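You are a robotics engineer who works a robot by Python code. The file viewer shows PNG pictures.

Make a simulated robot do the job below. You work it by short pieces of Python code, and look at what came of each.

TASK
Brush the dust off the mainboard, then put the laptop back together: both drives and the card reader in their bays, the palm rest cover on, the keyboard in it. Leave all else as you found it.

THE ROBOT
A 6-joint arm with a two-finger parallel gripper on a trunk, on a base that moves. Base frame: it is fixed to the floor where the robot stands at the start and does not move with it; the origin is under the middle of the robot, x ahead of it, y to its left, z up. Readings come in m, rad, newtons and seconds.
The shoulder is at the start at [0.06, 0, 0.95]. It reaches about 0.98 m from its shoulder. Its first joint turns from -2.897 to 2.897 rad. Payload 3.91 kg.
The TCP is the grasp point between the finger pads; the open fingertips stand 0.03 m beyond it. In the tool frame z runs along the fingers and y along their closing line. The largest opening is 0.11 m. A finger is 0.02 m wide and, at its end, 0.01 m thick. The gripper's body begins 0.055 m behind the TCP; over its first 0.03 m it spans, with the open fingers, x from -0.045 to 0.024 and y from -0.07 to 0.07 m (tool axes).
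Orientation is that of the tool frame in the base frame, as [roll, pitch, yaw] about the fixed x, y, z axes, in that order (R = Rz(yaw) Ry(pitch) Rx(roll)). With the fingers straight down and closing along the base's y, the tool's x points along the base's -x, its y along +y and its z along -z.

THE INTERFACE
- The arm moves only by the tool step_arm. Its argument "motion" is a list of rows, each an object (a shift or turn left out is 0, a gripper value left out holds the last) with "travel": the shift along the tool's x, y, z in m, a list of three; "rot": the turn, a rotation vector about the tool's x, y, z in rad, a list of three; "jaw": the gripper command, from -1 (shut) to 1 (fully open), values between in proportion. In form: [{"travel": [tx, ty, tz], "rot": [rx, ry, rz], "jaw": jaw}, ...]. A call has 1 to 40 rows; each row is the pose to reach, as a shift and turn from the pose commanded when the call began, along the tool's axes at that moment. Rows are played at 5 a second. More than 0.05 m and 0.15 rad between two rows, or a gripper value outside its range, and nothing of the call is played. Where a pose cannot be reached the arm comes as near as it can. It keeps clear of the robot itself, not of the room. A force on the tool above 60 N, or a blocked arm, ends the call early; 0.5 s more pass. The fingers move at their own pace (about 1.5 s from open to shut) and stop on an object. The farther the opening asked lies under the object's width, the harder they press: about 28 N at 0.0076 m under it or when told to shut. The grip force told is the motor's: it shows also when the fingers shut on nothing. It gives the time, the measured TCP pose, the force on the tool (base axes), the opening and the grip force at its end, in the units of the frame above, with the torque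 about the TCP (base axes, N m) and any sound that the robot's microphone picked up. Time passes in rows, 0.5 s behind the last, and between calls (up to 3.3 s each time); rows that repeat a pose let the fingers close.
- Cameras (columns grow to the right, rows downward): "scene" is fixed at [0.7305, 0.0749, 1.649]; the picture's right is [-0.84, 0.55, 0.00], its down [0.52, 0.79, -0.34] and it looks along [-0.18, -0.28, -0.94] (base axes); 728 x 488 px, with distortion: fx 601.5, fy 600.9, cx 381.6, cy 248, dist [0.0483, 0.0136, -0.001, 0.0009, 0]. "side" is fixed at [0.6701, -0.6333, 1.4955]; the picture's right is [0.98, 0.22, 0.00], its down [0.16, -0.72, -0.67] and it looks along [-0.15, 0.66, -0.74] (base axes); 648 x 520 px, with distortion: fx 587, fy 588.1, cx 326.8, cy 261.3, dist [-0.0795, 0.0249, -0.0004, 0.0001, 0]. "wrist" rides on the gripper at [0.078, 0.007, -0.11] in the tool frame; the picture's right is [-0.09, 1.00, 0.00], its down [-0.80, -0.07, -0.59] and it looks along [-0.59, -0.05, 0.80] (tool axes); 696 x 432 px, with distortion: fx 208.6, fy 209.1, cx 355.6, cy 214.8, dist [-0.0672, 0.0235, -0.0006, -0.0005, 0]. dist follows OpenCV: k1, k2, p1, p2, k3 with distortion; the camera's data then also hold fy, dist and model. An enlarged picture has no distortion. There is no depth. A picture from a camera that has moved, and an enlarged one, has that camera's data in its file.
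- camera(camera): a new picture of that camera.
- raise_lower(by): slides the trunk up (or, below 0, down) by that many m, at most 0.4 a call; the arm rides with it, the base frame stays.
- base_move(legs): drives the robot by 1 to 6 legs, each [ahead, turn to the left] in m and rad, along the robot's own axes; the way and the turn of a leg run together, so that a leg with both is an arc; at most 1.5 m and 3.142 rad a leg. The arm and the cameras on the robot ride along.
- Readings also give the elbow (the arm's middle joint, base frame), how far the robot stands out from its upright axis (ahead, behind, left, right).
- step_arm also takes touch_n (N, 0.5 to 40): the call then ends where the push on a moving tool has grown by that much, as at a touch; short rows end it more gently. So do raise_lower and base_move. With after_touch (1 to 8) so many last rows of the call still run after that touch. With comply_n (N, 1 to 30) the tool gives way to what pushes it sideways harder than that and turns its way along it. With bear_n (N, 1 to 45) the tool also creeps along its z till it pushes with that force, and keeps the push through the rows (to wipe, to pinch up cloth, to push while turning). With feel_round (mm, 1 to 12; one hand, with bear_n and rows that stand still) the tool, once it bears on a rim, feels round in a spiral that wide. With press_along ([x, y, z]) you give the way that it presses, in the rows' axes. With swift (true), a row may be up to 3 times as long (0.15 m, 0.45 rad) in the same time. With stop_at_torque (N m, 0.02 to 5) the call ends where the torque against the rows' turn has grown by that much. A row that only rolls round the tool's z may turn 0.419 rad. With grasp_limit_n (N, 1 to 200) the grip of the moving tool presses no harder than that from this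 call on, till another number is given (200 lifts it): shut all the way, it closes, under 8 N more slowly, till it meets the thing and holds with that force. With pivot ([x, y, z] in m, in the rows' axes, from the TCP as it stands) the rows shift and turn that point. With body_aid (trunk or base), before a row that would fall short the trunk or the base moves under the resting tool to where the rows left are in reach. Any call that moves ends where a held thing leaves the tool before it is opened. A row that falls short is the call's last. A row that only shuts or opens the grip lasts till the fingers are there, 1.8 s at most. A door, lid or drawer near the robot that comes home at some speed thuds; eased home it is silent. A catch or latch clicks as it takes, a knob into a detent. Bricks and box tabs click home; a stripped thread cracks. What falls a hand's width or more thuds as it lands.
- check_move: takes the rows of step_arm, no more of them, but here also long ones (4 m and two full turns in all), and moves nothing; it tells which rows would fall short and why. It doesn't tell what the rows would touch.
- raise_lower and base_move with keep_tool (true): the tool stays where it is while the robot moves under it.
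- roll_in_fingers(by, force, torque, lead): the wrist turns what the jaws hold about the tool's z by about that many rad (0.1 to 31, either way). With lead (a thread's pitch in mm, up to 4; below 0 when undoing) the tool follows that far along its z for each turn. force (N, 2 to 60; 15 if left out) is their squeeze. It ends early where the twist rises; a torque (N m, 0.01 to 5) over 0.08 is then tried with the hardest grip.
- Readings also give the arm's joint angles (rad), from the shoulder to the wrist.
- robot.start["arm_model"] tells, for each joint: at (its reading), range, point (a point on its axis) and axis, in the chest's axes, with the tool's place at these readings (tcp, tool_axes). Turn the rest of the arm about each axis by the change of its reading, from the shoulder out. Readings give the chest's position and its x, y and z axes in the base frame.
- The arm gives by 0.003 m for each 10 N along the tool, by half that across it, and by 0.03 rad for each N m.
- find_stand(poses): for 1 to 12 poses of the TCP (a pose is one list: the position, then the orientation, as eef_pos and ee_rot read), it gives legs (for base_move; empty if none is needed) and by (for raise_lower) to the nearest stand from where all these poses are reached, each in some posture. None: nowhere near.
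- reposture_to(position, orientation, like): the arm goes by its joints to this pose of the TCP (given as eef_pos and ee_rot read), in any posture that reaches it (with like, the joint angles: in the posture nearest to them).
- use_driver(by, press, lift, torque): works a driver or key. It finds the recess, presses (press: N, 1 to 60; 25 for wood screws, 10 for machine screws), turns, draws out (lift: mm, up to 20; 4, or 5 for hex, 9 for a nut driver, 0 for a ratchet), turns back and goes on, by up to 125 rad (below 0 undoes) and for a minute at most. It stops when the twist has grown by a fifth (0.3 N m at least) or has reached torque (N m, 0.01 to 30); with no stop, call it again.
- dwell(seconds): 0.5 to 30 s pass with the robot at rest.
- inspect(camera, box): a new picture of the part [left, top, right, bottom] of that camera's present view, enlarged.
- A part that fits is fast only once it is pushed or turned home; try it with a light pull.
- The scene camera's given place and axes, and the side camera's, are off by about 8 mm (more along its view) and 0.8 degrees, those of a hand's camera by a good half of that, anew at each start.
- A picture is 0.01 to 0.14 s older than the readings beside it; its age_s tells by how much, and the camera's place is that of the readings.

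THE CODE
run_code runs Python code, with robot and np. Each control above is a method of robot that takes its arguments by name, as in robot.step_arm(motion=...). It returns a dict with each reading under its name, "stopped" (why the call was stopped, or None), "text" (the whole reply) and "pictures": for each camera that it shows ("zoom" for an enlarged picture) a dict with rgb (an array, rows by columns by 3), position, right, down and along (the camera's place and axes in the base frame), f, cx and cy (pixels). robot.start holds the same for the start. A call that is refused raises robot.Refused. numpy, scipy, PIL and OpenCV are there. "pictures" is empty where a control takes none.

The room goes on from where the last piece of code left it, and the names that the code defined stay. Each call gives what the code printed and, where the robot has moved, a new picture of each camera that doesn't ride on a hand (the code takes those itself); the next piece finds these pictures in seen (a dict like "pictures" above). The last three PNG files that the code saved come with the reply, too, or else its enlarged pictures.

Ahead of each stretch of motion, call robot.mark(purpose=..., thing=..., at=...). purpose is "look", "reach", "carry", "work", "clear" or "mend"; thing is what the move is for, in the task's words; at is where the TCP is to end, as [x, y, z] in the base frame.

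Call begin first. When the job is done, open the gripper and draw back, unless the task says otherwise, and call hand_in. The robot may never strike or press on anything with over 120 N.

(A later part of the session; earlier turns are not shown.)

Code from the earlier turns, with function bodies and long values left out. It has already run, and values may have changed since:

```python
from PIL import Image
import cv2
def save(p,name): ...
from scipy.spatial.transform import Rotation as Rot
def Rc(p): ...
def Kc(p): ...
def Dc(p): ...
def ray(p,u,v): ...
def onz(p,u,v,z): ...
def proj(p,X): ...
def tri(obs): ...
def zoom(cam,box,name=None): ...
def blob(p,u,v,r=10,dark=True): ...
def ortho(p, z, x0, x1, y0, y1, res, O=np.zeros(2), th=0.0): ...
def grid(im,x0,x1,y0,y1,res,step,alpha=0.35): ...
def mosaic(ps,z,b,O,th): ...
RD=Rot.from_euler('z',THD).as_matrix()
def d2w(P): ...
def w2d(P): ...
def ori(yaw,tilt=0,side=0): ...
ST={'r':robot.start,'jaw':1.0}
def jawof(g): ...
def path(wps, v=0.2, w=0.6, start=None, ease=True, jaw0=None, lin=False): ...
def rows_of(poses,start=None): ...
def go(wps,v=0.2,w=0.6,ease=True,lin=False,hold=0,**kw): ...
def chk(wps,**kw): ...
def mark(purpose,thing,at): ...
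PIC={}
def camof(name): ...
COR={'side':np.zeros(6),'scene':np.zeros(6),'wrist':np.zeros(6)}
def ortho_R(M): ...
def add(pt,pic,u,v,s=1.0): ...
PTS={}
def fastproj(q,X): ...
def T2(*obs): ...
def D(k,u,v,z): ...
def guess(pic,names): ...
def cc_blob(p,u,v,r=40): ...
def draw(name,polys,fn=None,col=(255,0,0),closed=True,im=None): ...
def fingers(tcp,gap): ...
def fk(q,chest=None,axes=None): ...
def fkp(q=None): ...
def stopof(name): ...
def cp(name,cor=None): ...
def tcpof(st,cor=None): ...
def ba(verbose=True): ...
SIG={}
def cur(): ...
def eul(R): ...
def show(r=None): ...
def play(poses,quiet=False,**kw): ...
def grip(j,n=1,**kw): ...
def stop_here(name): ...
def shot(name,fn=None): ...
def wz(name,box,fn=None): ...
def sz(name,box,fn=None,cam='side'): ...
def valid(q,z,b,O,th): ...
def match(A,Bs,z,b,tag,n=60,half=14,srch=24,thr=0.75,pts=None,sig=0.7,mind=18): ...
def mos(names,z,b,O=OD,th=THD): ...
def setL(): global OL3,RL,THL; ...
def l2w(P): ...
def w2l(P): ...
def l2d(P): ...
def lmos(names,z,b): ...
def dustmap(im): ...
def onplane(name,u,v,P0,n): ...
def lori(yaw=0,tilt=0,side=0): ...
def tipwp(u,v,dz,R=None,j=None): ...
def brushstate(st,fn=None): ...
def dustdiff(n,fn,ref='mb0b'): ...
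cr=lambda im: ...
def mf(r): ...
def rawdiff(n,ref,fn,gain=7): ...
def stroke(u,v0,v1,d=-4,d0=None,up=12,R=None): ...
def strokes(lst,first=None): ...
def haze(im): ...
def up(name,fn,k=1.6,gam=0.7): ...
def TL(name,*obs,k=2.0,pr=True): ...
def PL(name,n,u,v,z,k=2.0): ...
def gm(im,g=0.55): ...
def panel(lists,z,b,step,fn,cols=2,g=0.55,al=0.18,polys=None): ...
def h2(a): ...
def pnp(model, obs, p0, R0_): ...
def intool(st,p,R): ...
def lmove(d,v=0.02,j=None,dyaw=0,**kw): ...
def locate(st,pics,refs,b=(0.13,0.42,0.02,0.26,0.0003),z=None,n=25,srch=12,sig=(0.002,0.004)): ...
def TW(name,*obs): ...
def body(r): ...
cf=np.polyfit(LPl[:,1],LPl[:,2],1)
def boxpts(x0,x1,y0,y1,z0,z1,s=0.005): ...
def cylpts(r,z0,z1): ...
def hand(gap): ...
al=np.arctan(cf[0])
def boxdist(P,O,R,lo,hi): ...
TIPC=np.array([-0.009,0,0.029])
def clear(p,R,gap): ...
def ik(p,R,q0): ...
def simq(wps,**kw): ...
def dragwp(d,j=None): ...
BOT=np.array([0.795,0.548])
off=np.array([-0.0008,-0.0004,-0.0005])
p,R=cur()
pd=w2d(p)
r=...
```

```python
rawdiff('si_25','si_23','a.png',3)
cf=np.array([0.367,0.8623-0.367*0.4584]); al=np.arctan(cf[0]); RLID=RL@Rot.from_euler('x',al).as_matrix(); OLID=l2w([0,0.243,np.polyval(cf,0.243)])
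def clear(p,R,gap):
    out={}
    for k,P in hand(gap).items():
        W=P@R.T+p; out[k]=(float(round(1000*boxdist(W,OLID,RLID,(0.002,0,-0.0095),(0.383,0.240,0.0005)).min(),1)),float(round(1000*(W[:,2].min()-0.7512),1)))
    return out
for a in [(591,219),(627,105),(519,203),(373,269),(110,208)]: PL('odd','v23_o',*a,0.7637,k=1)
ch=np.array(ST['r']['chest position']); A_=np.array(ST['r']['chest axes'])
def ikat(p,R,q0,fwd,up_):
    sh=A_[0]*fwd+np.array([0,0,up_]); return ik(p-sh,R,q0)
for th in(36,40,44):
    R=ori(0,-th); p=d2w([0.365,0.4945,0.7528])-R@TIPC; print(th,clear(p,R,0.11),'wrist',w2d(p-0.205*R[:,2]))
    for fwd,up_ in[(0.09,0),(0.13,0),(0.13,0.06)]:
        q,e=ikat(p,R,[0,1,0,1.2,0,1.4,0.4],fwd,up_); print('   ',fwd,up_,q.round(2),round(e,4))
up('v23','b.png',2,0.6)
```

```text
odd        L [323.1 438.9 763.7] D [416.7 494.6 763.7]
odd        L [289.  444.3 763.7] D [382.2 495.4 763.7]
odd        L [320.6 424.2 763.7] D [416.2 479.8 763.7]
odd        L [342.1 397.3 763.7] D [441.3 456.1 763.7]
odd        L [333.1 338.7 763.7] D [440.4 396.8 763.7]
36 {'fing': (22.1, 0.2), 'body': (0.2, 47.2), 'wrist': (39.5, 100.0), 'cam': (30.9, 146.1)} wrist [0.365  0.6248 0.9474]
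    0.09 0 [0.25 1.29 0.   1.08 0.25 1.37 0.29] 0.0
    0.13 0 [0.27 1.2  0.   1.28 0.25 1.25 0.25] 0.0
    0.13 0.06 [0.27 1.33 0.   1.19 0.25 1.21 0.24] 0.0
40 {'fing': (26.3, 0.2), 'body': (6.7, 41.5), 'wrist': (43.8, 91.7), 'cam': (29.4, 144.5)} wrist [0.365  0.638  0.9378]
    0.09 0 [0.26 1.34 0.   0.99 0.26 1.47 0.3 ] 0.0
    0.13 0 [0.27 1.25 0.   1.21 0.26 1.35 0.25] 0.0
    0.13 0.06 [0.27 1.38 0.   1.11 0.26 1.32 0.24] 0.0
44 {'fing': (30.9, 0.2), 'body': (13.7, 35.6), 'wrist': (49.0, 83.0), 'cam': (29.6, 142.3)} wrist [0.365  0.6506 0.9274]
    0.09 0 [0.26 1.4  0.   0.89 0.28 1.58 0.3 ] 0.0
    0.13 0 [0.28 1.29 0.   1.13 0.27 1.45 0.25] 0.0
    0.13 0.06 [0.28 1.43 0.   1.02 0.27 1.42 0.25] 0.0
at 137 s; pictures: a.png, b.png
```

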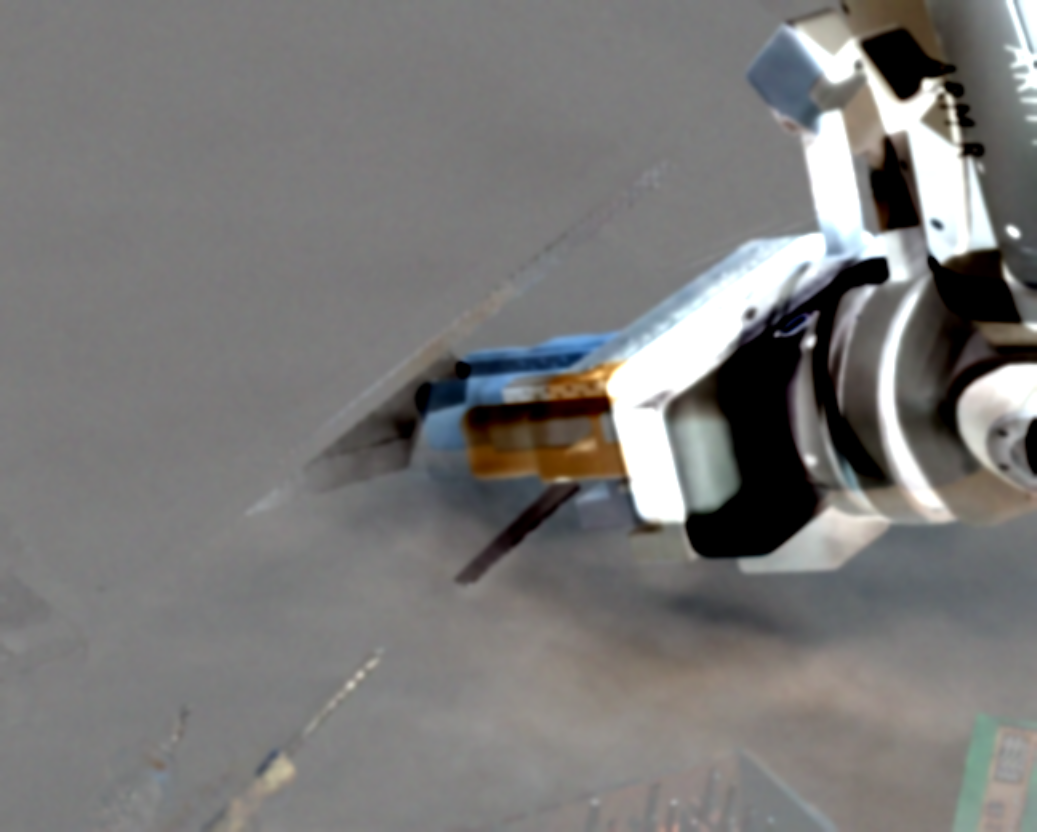

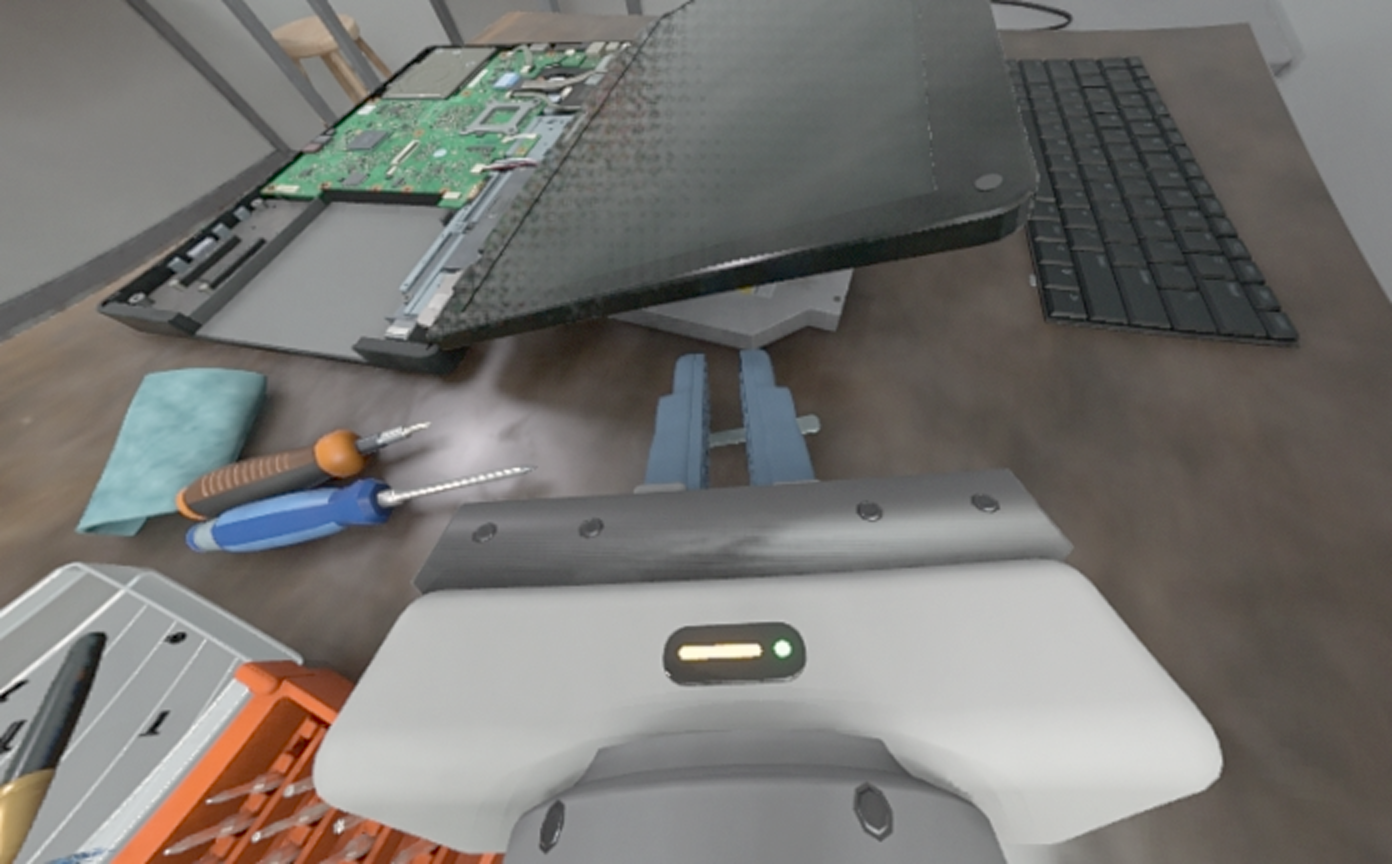

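```python
for z in(0,0.1): PL('skirt','v23_kb',990,150,z)
sz('si_wall',[440,0,648,166],'a.png'); PL('wall/desk','v23_kb',1306,865,0.7512)
RT=ori(-1,-42); TABC=np.array([0.3652,0.4955,0.7528])
def tabwp(d,tilt=-42,j=None):
    R=ori(-1,tilt); return (w2d(d2w(TABC+np.array(d))-R@TIPC),R,j)
p,R=cur(); pd=w2d(p)
wp1=[(pd+[0.03,0.02,0.016],R,None),((0.515,0.56,0.835),ori(-45,-40),jawof(0.05))]
wp2=[((0.47,0.592,0.825),ori(-18,-20),jawof(0.09)),((0.368,0.595,0.805),ori(-1,-15),1.0)]
wp3=[tabwp((0,0.045,0.006),-24),tabwp((0,0.018,0.002),-36),tabwp((0,0,0))]
for p,R,j in path(wp1+wp2+wp3,v=0.1):
    w=w2d(p-0.205*R[:,2]); c=clear(p,R,(j+1)*0.055); print(w2d(p).round(3),{k:v[0] for k,v in c.items()},'low',min(v[1] for v in c.values()),'wrist',w.round(3),'bottle',round(np.linalg.norm(w[:2]-BOT),3))
chk(wp1)
```

```text
skirt      L [-1915.3  2138.2     0. ] D [-2034.   1870.2     0. ]
skirt      L [-1655.8  1951.9   100. ] D [-1751.4  1721.3   100. ]
wall/desk  L [315.4 688.6 751.2] D [374.7 740.9 751.2]
[0.464 0.484 0.782] {'fing': 29.5, 'body': 28.0, 'wrist': 68.2, 'cam': 42.3} low 8.8 wrist [0.636 0.554 0.868] bottle 0.159
[0.475 0.49  0.787] {'fing': 30.5, 'body': 35.3, 'wrist': 79.5, 'cam': 54.0} low 13.6 wrist [0.647 0.56  0.873] bottle 0.149
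[0.488 0.499 0.794] {'fing': 31.3, 'body': 45.2, 'wrist': 95.3, 'cam': 70.6} low 21.1 wrist [0.66  0.569 0.881] bottle 0.137
[0.496 0.511 0.803] {'fing': 31.5, 'body': 48.8, 'wrist': 101.7, 'cam': 78.9} low 28.3 wrist [0.659 0.587 0.901] bottle 0.142
[0.503 0.523 0.813] {'fing': 33.6, 'body': 54.2, 'wrist': 108.9, 'cam': 87.5} low 36.4 wrist [0.652 0.607 0.927] bottle 0.155
[0.509 0.536 0.823] {'fing': 34.7, 'body': 61.3, 'wrist': 117.2, 'cam': 96.8} low 44.7 wrist [0.642 0.625 0.951] bottle 0.171
[0.513 0.548 0.831] {'fing': 35.7, 'body': 67.9, 'wrist': 124.4, 'cam': 104.0} low 51.2 wrist [0.629 0.64  0.973] bottle 0.19
[0.515 0.558 0.835] {'fing': 40.8, 'body': 71.9, 'wrist': 127.4, 'cam': 106.6} low 54.3 wrist [0.612 0.651 0.989] bottle 0.21
[0.513 0.567 0.835] {'fing': 46.6, 'body': 72.2, 'wrist': 126.0, 'cam': 104.6} low 53.0 wrist [0.595 0.659 0.999] bottle 0.229
[0.507 0.575 0.833] {'fing': 53.2, 'body': 70.0, 'wrist': 121.9, 'cam': 100.1} low 50.5 wrist [0.574 0.664 1.005] bottle 0.25
[0.497 0.583 0.831] {'fing': 60.0, 'body': 66.3, 'wrist': 116.1, 'cam': 93.8} low 47.6 wrist [0.549 0.666 1.011] bottle 0.273
[0.484 0.589 0.828] {'fing': 58.8, 'body': 61.9, 'wrist': 109.6, 'cam': 86.8} low 44.8 wrist [0.522 0.665 1.015] bottle 0.297
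[0.472 0.592 0.825] {'fing': 56.9, 'body': 56.8, 'wrist': 102.9, 'cam': 79.5} low 42.5 wrist [0.495 0.66  1.017] bottle 0.32
[0.455 0.593 0.823] {'fing': 51.5, 'body': 52.4, 'wrist': 98.9, 'cam': 75.7} low 39.6 wrist [0.474 0.658 1.016] bottle 0.34
[0.432 0.594 0.819] {'fing': 47.5, 'body': 48.1, 'wrist': 97.3, 'cam': 72.8} low 36.2 wrist [0.446 0.656 1.014] bottle 0.366
[0.406 0.594 0.815] {'fing': 48.2, 'body': 45.6, 'wrist': 96.6, 'cam': 69.4} low 32.5 wrist [0.416 0.654 1.011] bottle 0.394
[0.384 0.595 0.811] {'fing': 54.9, 'body': 49.3, 'wrist': 95.1, 'cam': 65.3} low 28.4 wrist [0.39  0.652 1.008] bottle 0.418
[0.37  0.595 0.807] {'fing': 60.9, 'body': 53.1, 'wrist': 92.3, 'cam': 60.3} low 24.0 wrist [0.372 0.649 1.005] bottle 0.435
[0.367 0.59  0.802] {'fing': 60.3, 'body': 51.1, 'wrist': 88.3, 'cam': 56.5} low 18.8 wrist [0.368 0.65  0.998] bottle 0.439
[0.366 0.568 0.795] {'fing': 44.2, 'body': 32.8, 'wrist': 73.4, 'cam': 47.8} low 12.2 wrist [0.367 0.639 0.987] bottle 0.438
[0.365 0.545 0.789] {'fing': 28.7, 'body': 16.0, 'wrist': 59.3, 'cam': 38.5} low 6.6 wrist [0.367 0.628 0.977] bottle 0.436
[0.365 0.533 0.786] {'fing': 26.6, 'body': 13.3, 'wrist': 56.3, 'cam': 36.7} low 3.9 wrist [0.367 0.636 0.963] bottle 0.437
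[0.365 0.522 0.783] {'fing': 27.0, 'body': 12.3, 'wrist': 53.3, 'cam': 34.2} low 2.0 wrist [0.368 0.644 0.948] bottle 0.438
[0.365 0.512 0.781] {'fing': 28.0, 'body': 10.5, 'wrist': 48.6, 'cam': 30.7} low 0.6 wrist [0.368 0.645 0.937] bottle 0.438
[0.365 0.508 0.78 ] {'fing': 28.4, 'body': 10.2, 'wrist': 46.6, 'cam': 29.3} low 0.2 wrist [0.368 0.645 0.933] bottle 0.438
every row is in reach
at 137 s; pictures: scene, side, a.png
```

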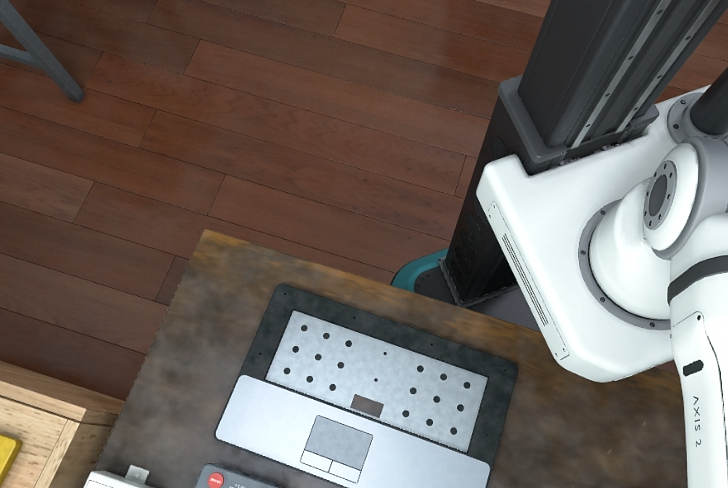

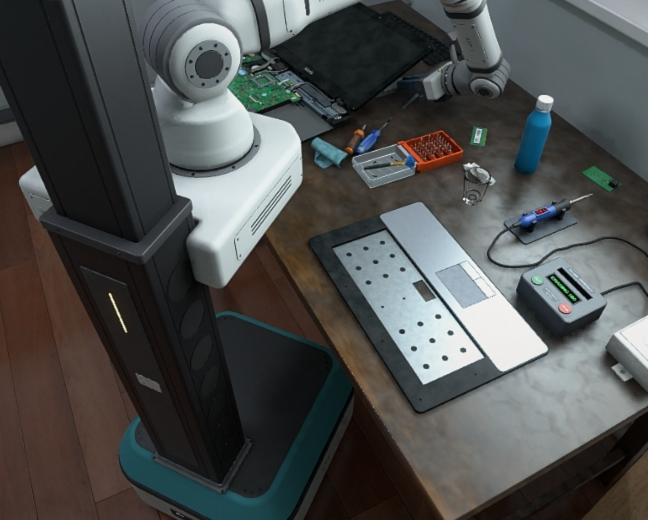

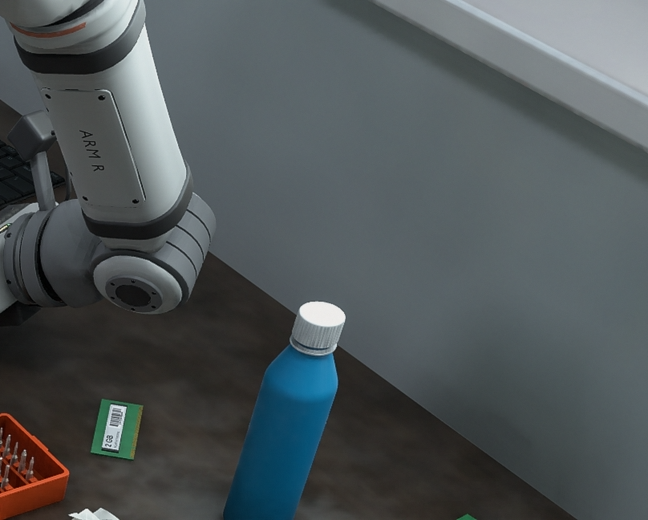

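```python
im=gm(PIC['v22']['rgb'][200:432,500:696],0.8); Image.fromarray(cv2.resize(im,None,fx=4,fy=4,interpolation=cv2.INTER_CUBIC)).save('a.png')
im=gm(PIC['v2']['rgb'][300:432,430:696],0.8); Image.fromarray(cv2.resize(im,None,fx=4,fy=4,interpolation=cv2.INTER_CUBIC)).save('b.png')
for a in [(372,0),(648,150),(410,0),(648,125),(447,0),(648,97)]:
    print(a,[w2d(onz(cp('si_wall'),*a,z)).round(3) for z in(0.8,0.85,0.9,0.95)])
for a in [(696,312),(612,380),(696,345),(600,400)]:
    print(a,[w2d(onz(cp('v22'),*a,z)).round(3) for z in(0.8,0.85,0.9,0.95)])
```

```text
(372, 0) [array([0.287, 1.101, 0.8  ]), array([0.37 , 1.004, 0.85 ]), array([0.454, 0.907, 0.9  ]), array([0.537, 0.811, 0.95 ])]
(648, 150) [array([0.611, 1.1  , 0.8  ]), array([0.671, 1.003, 0.85 ]), array([0.731, 0.906, 0.9  ]), array([0.791, 0.81 , 0.95 ])]
(410, 0) [array([0.304, 1.133, 0.8  ]), array([0.386, 1.033, 0.85 ]), array([0.468, 0.934, 0.9  ]), array([0.55 , 0.835, 0.95 ])]
(648, 125) [array([0.58 , 1.134, 0.8  ]), array([0.643, 1.035, 0.85 ]), array([0.705, 0.936, 0.9  ]), array([0.767, 0.837, 0.95 ])]
(447, 0) [array([0.319, 1.163, 0.8  ]), array([0.4  , 1.062, 0.85 ]), array([0.481, 0.961, 0.9  ]), array([0.562, 0.86 , 0.95 ])]
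(648, 97) [array([0.544, 1.175, 0.8  ]), array([0.609, 1.073, 0.85 ]), array([0.674, 0.971, 0.9  ]), array([0.739, 0.868, 0.95 ])]
(696, 312) [array([0.848, 1.342, 0.8  ]), array([0.766, 1.178, 0.85 ]), array([0.683, 1.014, 0.9  ]), array([0.601, 0.85 , 0.95 ])]
(612, 380) [array([1.513, 1.682, 0.8  ]), array([1.328, 1.465, 0.85 ]), array([1.142, 1.249, 0.9  ]), array([0.956, 1.032, 0.95 ])]
(696, 345) [array([1.053, 1.561, 0.8  ]), array([0.939, 1.363, 0.85 ]), array([0.825, 1.165, 0.9  ]), array([0.711, 0.967, 0.95 ])]
(600, 400) [array([1.888, 1.927, 0.8  ]), array([1.644, 1.673, 0.85 ]), array([1.4  , 1.418, 0.9  ]), array([1.157, 1.163, 0.95 ])]
at 137 s; pictures: a.png, b.png
```

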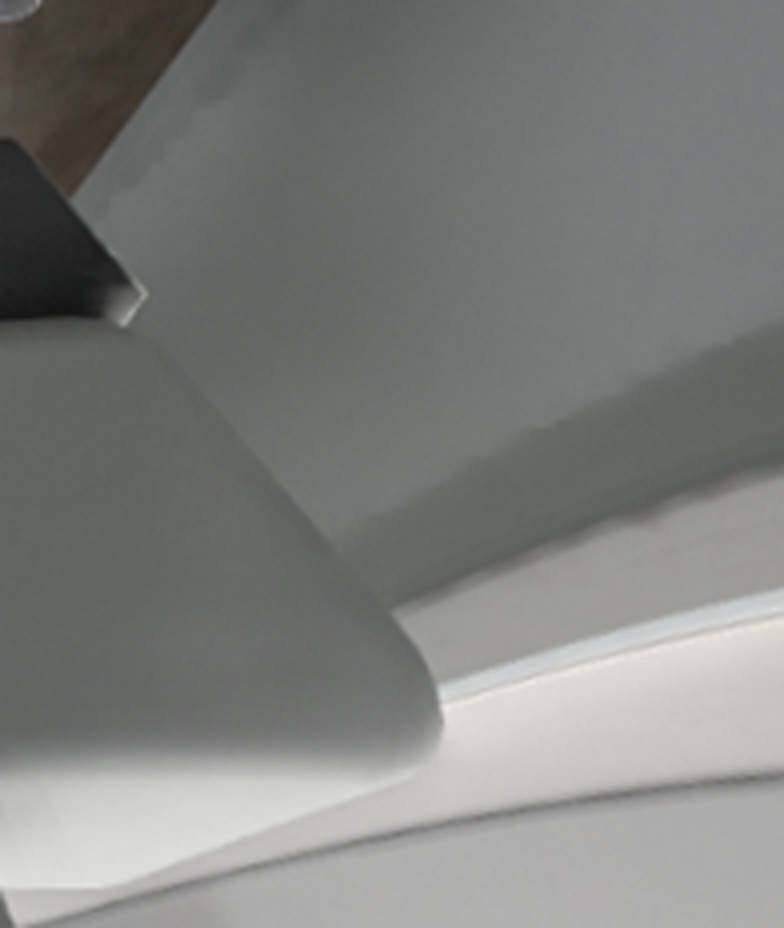

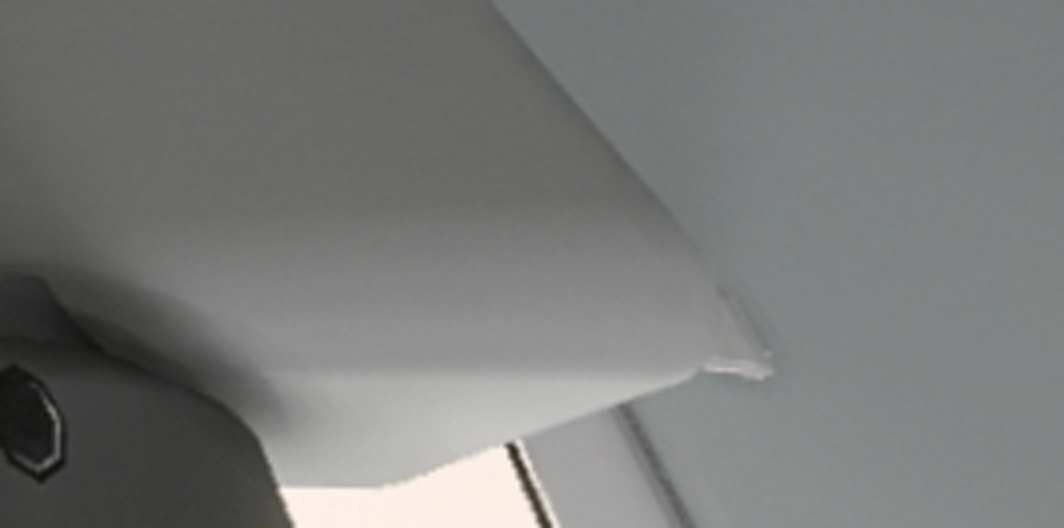

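```python
p,R=cur(); pd=w2d(p)
wp1=[(pd+[0.03,0.018,0.015],R,None),((0.515,0.552,0.83),ori(-42,-36),jawof(0.05))]
mark('mend','optical drive',wp1[-1][0])
go(wp1,v=[0.06,0.1])
mark('reach','optical drive',tabwp((0,0,0))[0])
body(robot.base_move(legs=[[0.12,0.0]],keep_tool=True))
shot('v26','a.png')
wp2=[((0.465,0.583,0.822),ori(-16,-17),jawof(0.09)),((0.368,0.592,0.805),ori(-1,-14),1.0)]
for p,R,j in path(wp2,v=0.1):
    w=w2d(p-0.205*R[:,2]); c=clear(p,R,(j+1)*0.055); print(w2d(p).round(3),{k:v[0] for k,v in c.items()},'wrist',w.round(3))
chk(wp2+wp3)
```

```text
t 140.8 cmd [0.515 0.552 0.83 ] [-42. -36.   0.] | fk [0.5153 0.5528 0.8296] [-41.8 -36.1   0.2] | read [0.5167 0.5535 0.8294] 
   F [-0.6 -0.1  0.3] T [ 0.02  0.02 -0.01] gap 0.0498 grip 0.0 q [0.527, 1.297, 0.0, 0.901, 0.478, 1.4, 0.679] stop: None []
t 143.7 cmd [0.517  0.5515 0.8289] [-41.8 -36.1   0.4] | fk [0.517  0.5515 0.8289] [-41.8 -36.1   0.4] | read [0.5167 0.5516 0.8298] 
   F [ 0.1  0.1 -0.3] T [0.01 0.02 0.01] gap 0.0498 grip 0.0 q [0.625, 1.061, 0.0, 1.45, 0.473, 1.152, 0.464] stop: None []
   base D [ 0.66  -0.023] heading 38.4 chest [0.3452, 0.1105, 1.109] [-0.535, 0.075]
[0.516 0.553 0.829] {'fing': 40.1, 'body': 60.9, 'wrist': 114.8, 'cam': 93.5} wrist [0.595 0.642 0.996]
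[0.512 0.558 0.828] {'fing': 41.3, 'body': 59.0, 'wrist': 112.3, 'cam': 91.2} wrist [0.583 0.645 1.   ]
[0.504 0.565 0.828] {'fing': 45.4, 'body': 55.7, 'wrist': 107.8, 'cam': 86.9} wrist [0.563 0.648 1.005]
[0.494 0.572 0.826] {'fing': 52.2, 'body': 51.9, 'wrist': 102.8, 'cam': 81.8} wrist [0.539 0.649 1.01 ]
[0.482 0.578 0.825] {'fing': 53.1, 'body': 48.2, 'wrist': 97.6, 'cam': 76.5} wrist [0.515 0.648 1.014]
[0.47  0.582 0.823] {'fing': 49.8, 'body': 44.5, 'wrist': 92.7, 'cam': 71.3} wrist [0.49  0.643 1.017]
[0.456 0.585 0.821] {'fing': 45.9, 'body': 42.4, 'wrist': 90.2, 'cam': 68.5} wrist [0.471 0.642 1.017]
[0.44  0.587 0.818] {'fing': 43.5, 'body': 41.6, 'wrist': 89.5, 'cam': 66.8} wrist [0.452 0.643 1.015]
[0.423 0.589 0.815] {'fing': 44.8, 'body': 41.4, 'wrist': 89.4, 'cam': 64.5} wrist [0.431 0.643 1.013]
[0.403 0.591 0.812] {'fing': 48.1, 'body': 42.0, 'wrist': 88.9, 'cam': 61.7} wrist [0.409 0.643 1.01 ]
[0.384 0.592 0.808] {'fing': 54.2, 'body': 46.3, 'wrist': 88.0, 'cam': 58.6} wrist [0.387 0.643 1.007]
[0.372 0.592 0.806] {'fing': 58.1, 'body': 49.3, 'wrist': 87.3, 'cam': 56.5} wrist [0.374 0.642 1.005]
[0.368 0.592 0.805] {'fing': 59.3, 'body': 50.3, 'wrist': 87.0, 'cam': 55.8} wrist [0.369 0.642 1.004]
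every row is in reach
at 144 s; pictures: scene, side, a.png
```

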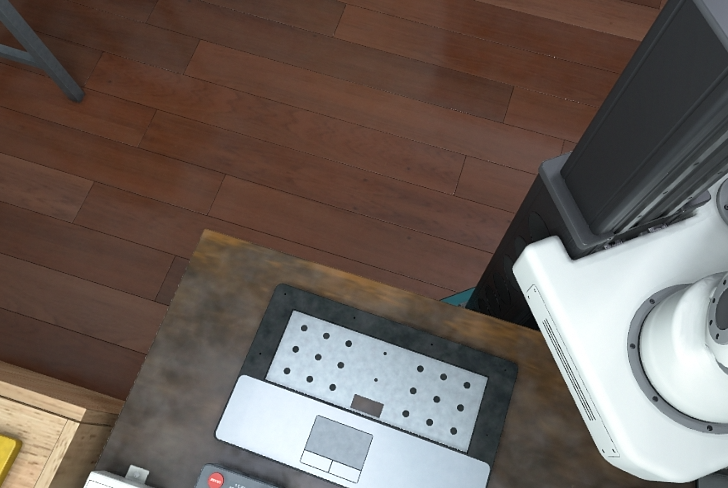

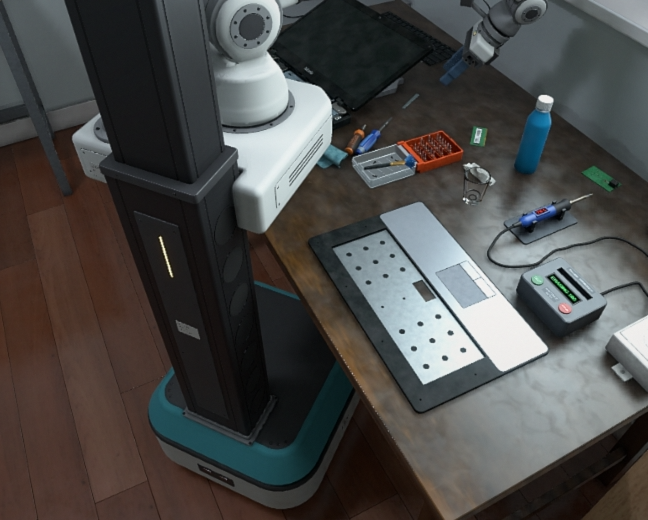

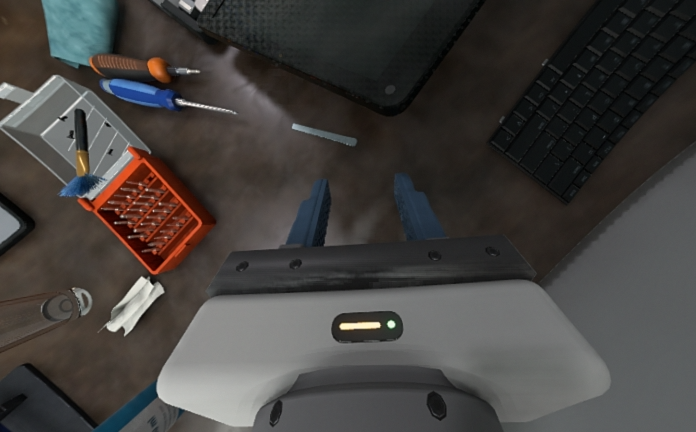

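```python
wz('v26_kb',[480,60,696,215]); wz('v26_kb2',[520,0,696,110]); wz('v26_sd',[130,30,430,160])
go(wp2,v=0.1)
shot('v27','a.png'); wz('v27_o',[255,70,455,200],'b.png'); wz('v27_kb',[300,150,696,330]); up('v27_kb','c.png',1.5,0.55); sz('si_27',[340,0,480,112])
```

```text
t 146.6 cmd [0.368 0.592 0.805] [ -1. -14.  -0.] | fk [0.3683 0.5915 0.8052] [ -0.9 -14.2  -0.2] | read [0.3672 0.5934 0.8073] 
   F [ 0.2  0.7 -1.2] T [-0.01 -0.03  0.01] gap 0.1098 grip 0.1 q [0.274, 1.147, 0.0, 1.21, 0.112, 1.016, 0.34] stop: None []
at 147 s; pictures: scene, side, a.png, b.png, c.png
```

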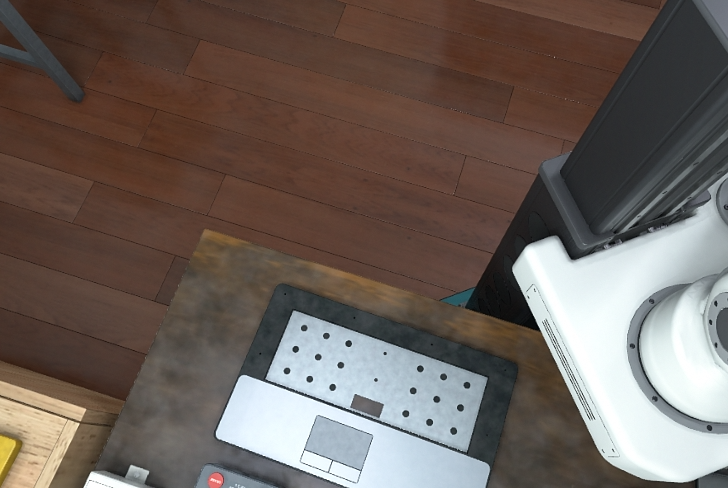

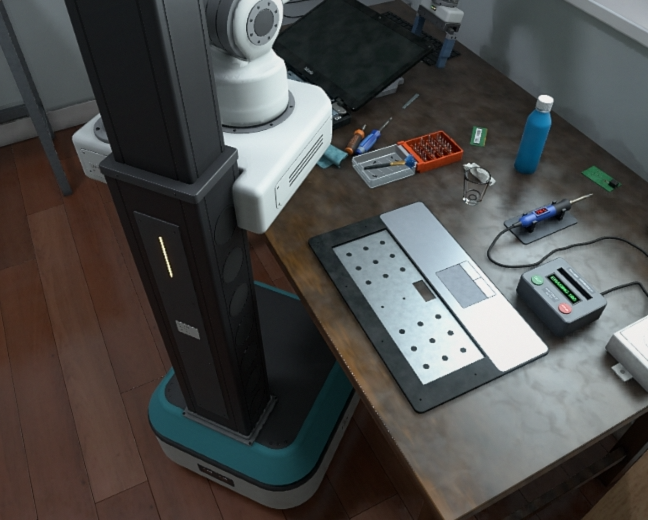

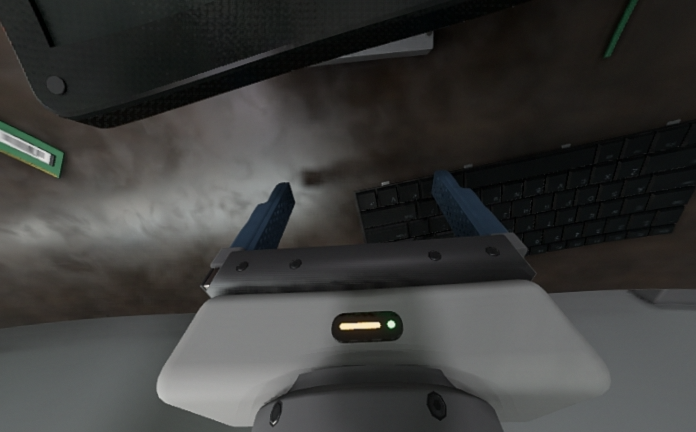

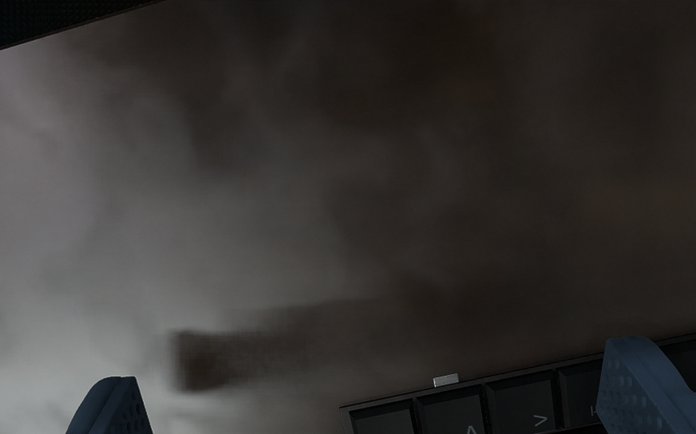

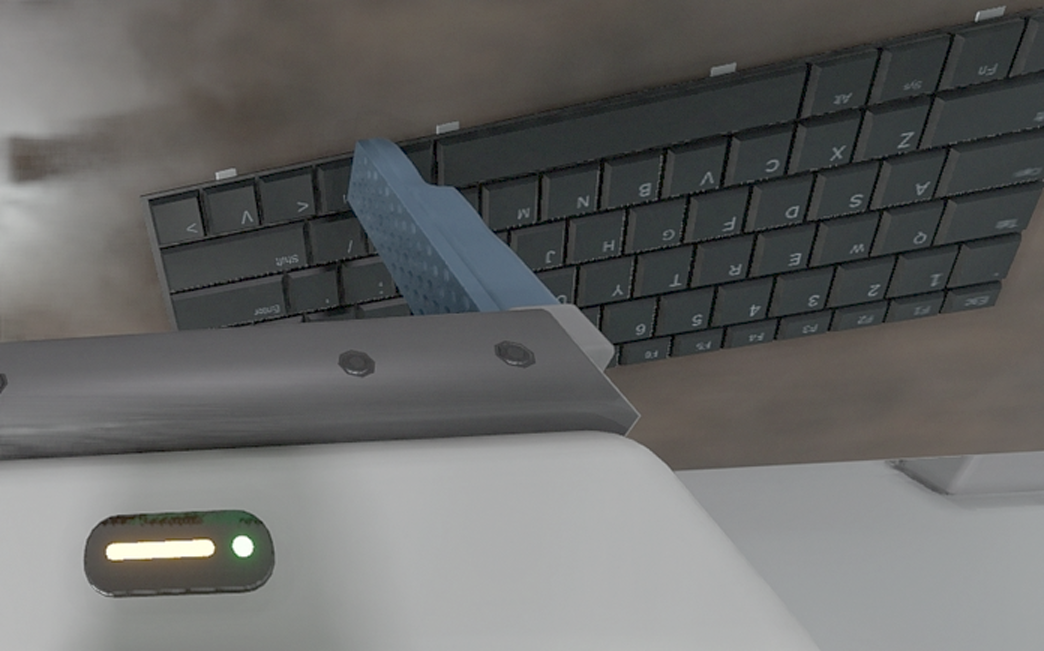

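```python
wz('v27_o',[300,0,460,100]); up('v27_o','a.png',1.6,0.6); wz('v27_g',[560,0,696,85]); wz('v27_l',[0,40,200,190]); up('v27_g','b.png',1,0.6); up('v26_kb','c.png',2,0.5)
```

```text
at 147 s; pictures: a.png, b.png, c.png
```

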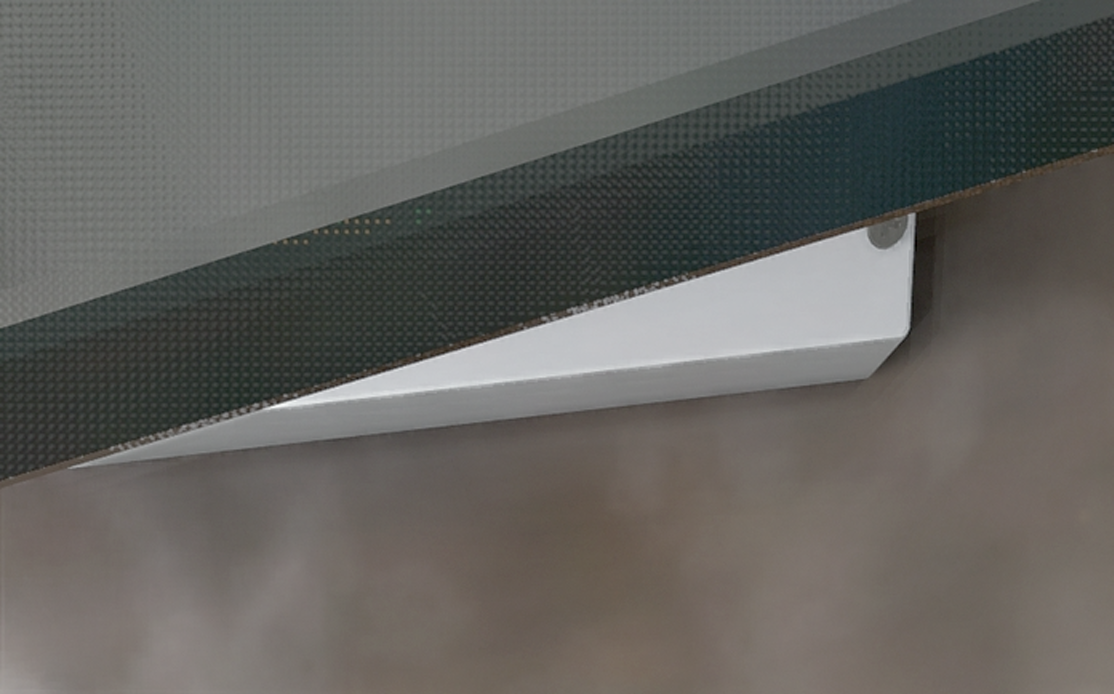

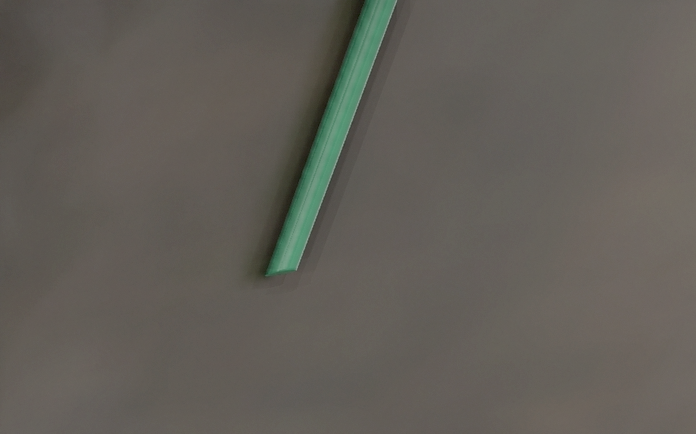

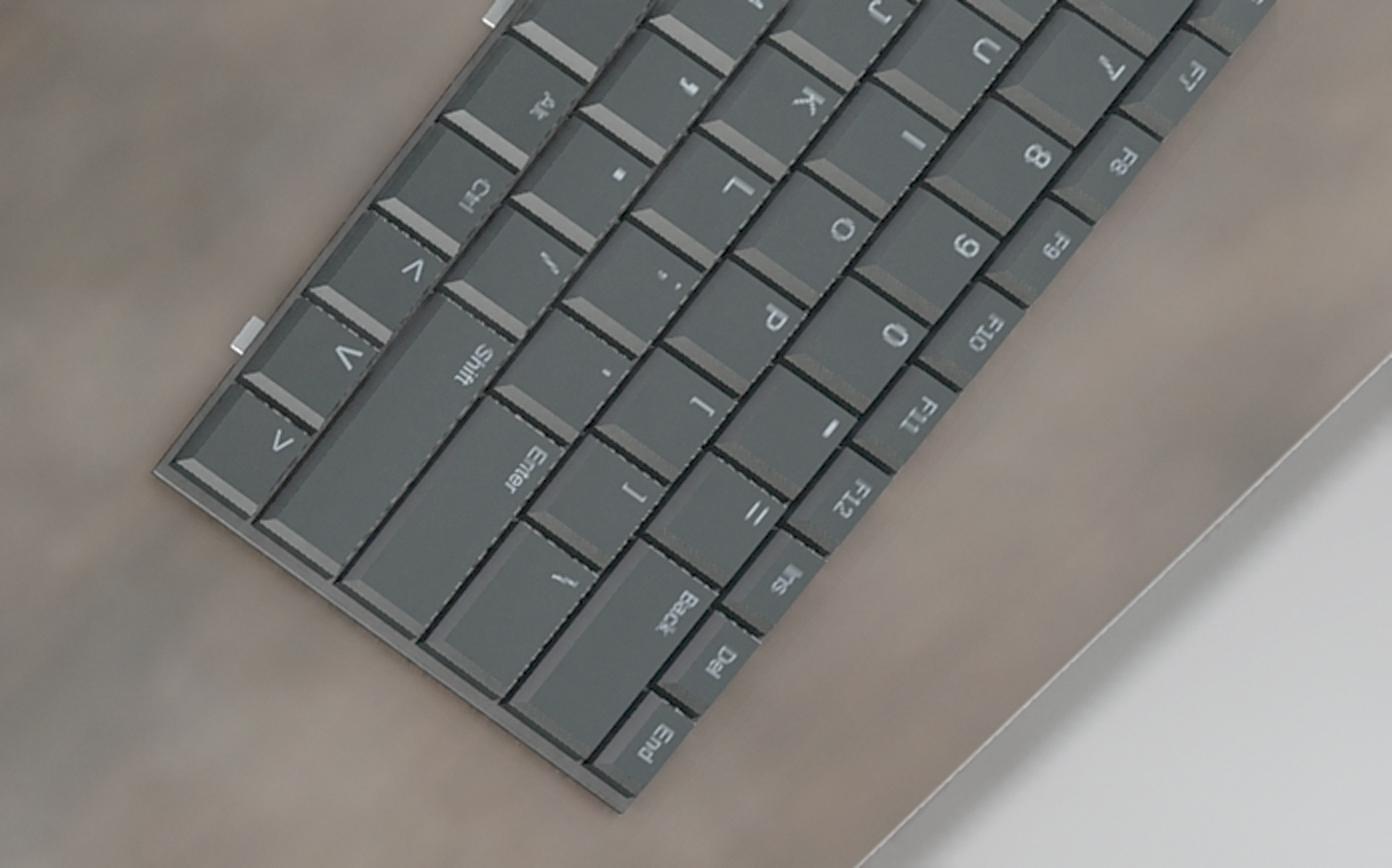

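```python
bk=(0.06,0.40,0.54,0.72,0.0003)
o=match('v27_kb',['v26_kb','v26_kb2','v23_kb','si_lid2'],0.7565,bk,'k',n=50,half=16,srch=20,thr=0.6,mind=30)
o+=match('v26_kb',['v23_kb','si_23'],0.7565,bk,'k',n=25,half=16,srch=20,thr=0.6,mind=30)
import collections; print(collections.Counter(x[1] for x in o))
for B in {x[1] for x in o}: print(B,np.median([x[2:4] for x in o if x[1]==B],0))
save(PIC['v27_l'],'a.png'); save(PIC['v26_sd'],'b.png')
```

```text
Counter({'v23_kb': 64, 'v26_kb2': 14, 'si_23': 12, 'v26_kb': 9, 'si_lid2': 8})
si_lid2 [-0.8849  3.9885]
si_23 [-0.337   2.3842]
v26_kb [0.9771 1.3618]
v26_kb2 [0.2884 1.4761]
v23_kb [0.9134 2.6458]
at 147 s; pictures: a.png, b.png
```

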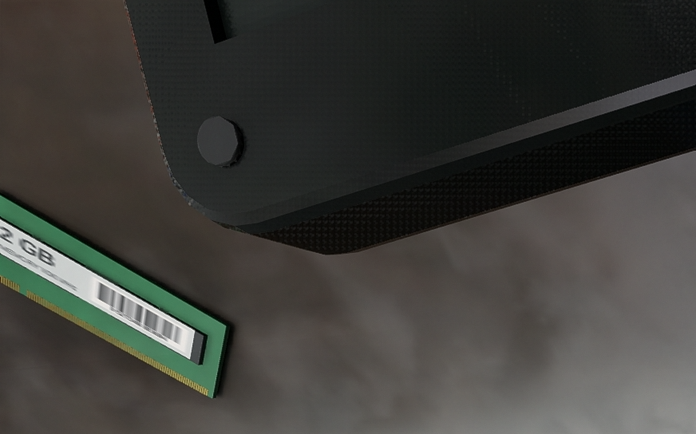

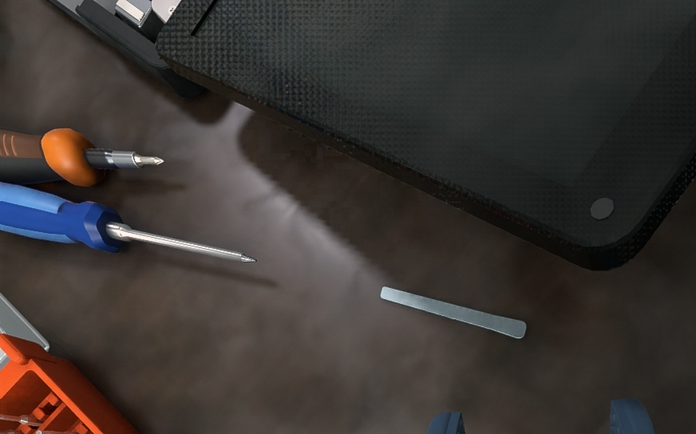

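```python
add('bumpR','v27_l',217.5,140.5,1); add('bumpR','v26_sd',602,208.5,1); add('sdB','v26_sd',256,260,1); add('sdO','v26_sd',164,161,1)
SIG['@v26']=SIG['@v27']=(0.004,0.004); ba(False)
for s_ in('v22','v23','v26','v27'): print(s_,(COR['@'+s_][:3]@RD*1000).round(1),np.degrees(COR['@'+s_][3:]).round(2))
t,Rt=tcpof('v27'); print('true',w2d(t),eul(Rt),'cmd',w2d(cur()[0]))
for n in('oddScr','oddN','oddT','bumpR','sdB'): print(n,w2d(PTS[n]),w2l(PTS[n]))
zk=np.array([PTS[n][2] for n in PTS if n.startswith('k_')]); print(np.percentile(zk,[10,50,90]))
for n,a,z in [('RL top',(909,335),0.7637),('left',(914,215),0.7637),('rear',(270,407),0.7637),('RL bot',(869,379),0.7512),('rear bot',(70,467),0.7512)]: PL(n,'v27_o',*a,z,k=1.6)
for a in [(0,487),(1113,148)]:
    print('lid lower edge',w2l(onz(cp('v27_o'),a[0]/1.6,a[1]/1.6,0.857)))
for a in [(325,254),(696,150)]: print('lid lower edge',w2l(onz(cp('v27_l'),*a,0.857)))
for a in [(260,222),(696,82)]: print('lid upper edge',w2l(onz(cp('v27_l'),*a,0.8655)))
```

```text
v22 [2.8 0.1 1.4] [ 0.17 -0.11 -0.07]
v23 [1.3 0.4 0.4] [-0.01 -0.03 -0.03]
v26 [1.4 1.1 1. ] [ 0.04 -0.04 -0.04]
v27 [1.3 2.1 1.4] [ 0.16  0.02 -0.05]
true [0.3696 0.5935 0.8066] [ -0.9452 -14.0851  -0.0403] cmd [0.368 0.592 0.805]
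oddScr [0.407  0.4913 0.7643] [0.313  0.4369 0.7643]
oddN [0.4412 0.4561 0.763 ] [0.3421 0.3973 0.763 ]
oddT [0.4163 0.4943 0.7632] [0.3227 0.4386 0.7632]
bumpR [0.4641 0.5206 0.8627] [0.3736 0.4581 0.8627]
sdB [0.5367 0.3867 0.7608] [0.4271 0.3155 0.7608]
[0.7555 0.7557 0.7559]
RL top     L [218.9 454.4 763.7] D [311.4 495.7 763.7]
left       L [217.5 444.6 763.7] D [311.4 485.8 763.7]
rear       L [285.4 444.3 763.7] D [378.6 494.8 763.7]
RL bot     L [219.2 454.5 751.2] D [311.7 495.8 751.2]
rear bot   L [309.9 440.6 751.2] D [403.4 494.5 751.2]
lid lower edge [0.297  0.4708 0.857 ]
lid lower edge [0.242  0.4708 0.857 ]
lid lower edge [0.3766 0.4698 0.857 ]
lid lower edge [0.3221 0.4708 0.857 ]
lid upper edge [0.3717 0.4675 0.8655]
lid upper edge [0.3148 0.4675 0.8655]
at 147 s; pictures: none, as the robot has not moved
```

```python
t,Rt=tcpof('v27'); offs=w2d(t)-w2d(cur()[0]); offs=np.array([0.0013,0.0018,0.0015])
TIPC=np.array([-0.01,0,0.03]); TABC=np.array([0.3639,0.4915,0.7545])
def tabwp(d,tilt=-42,j=None):
    R=ori(-0.8,tilt); return (w2d(d2w(TABC+np.array(d)-offs)-R@TIPC),R,j)
wp3=[tabwp((0,0.052,0.006),-26),tabwp((0,0.024,0.001),-38)]
for p,R,j in path(wp3+[tabwp((0,0,0))],v=0.06):
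    w=w2d(p-0.205*R[:,2]); c=clear(p+RD@offs,R,0.11); print(w2d(p).round(3),{k:v[0] for k,v in c.items()},'low',min(v[1] for v in c.values()),'wrist',w.round(3))
go(wp3,v=0.06,w=0.4)
shot('v28','a.png'); sz('si_28',[350,20,470,116],'b.png'); wz('v28_l',[0,60,230,230],'c.png'); wz('v28_kb',[470,200,696,340])
```

```text
[0.368 0.59  0.804] {'fing': 59.1, 'body': 50.7, 'wrist': 88.3, 'cam': 57.3} low 23.1 wrist [0.368 0.641 1.003]
[0.367 0.584 0.802] {'fing': 55.2, 'body': 46.4, 'wrist': 85.5, 'cam': 56.2} low 21.1 wrist [0.367 0.641 0.999]
[0.365 0.574 0.799] {'fing': 48.8, 'body': 39.3, 'wrist': 80.7, 'cam': 53.8} low 18.0 wrist [0.366 0.64  0.994]
[0.364 0.564 0.796] {'fing': 42.2, 'body': 31.8, 'wrist': 75.2, 'cam': 50.4} low 14.7 wrist [0.365 0.638 0.987]
[0.363 0.553 0.793] {'fing': 36.1, 'body': 24.4, 'wrist': 69.5, 'cam': 46.4} low 11.4 wrist [0.364 0.637 0.98 ]
[0.363 0.542 0.789] {'fing': 31.4, 'body': 18.8, 'wrist': 64.7, 'cam': 42.9} low 8.3 wrist [0.364 0.638 0.97 ]
[0.363 0.532 0.786] {'fing': 29.9, 'body': 17.1, 'wrist': 61.5, 'cam': 40.3} low 5.3 wrist [0.364 0.646 0.956]
[0.363 0.521 0.783] {'fing': 28.1, 'body': 14.6, 'wrist': 57.4, 'cam': 37.2} low 4.0 wrist [0.365 0.649 0.944]
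[0.363 0.511 0.782] {'fing': 25.7, 'body': 9.7, 'wrist': 50.8, 'cam': 33.5} low 3.3 wrist [0.365 0.644 0.938]
[0.363 0.504 0.782] {'fing': 24.7, 'body': 6.4, 'wrist': 46.8, 'cam': 32.0} low 3.2 wrist [0.365 0.641 0.935]
[0.363 0.502 0.782] {'fing': 24.3, 'body': 5.6, 'wrist': 45.5, 'cam': 31.6} low 3.3 wrist [0.365 0.639 0.934]
t 149.0 cmd [0.3627 0.5243 0.7838] [ -0.8 -38.   -0. ] | fk [0.3633 0.5238 0.7842] [ -0.8 -38.2  -0. ] | read [0.3639 0.5252 0.7851] 
   F [ 0.3 -0.4 -0.4] T [ 0.02 -0.01 -0.02] gap 0.1098 grip 0.1 q [0.274, 1.283, 0.0, 1.094, 0.251, 1.395, 0.283] stop: None []
at 149 s; pictures: scene, side, a.png, b.png, c.png
```

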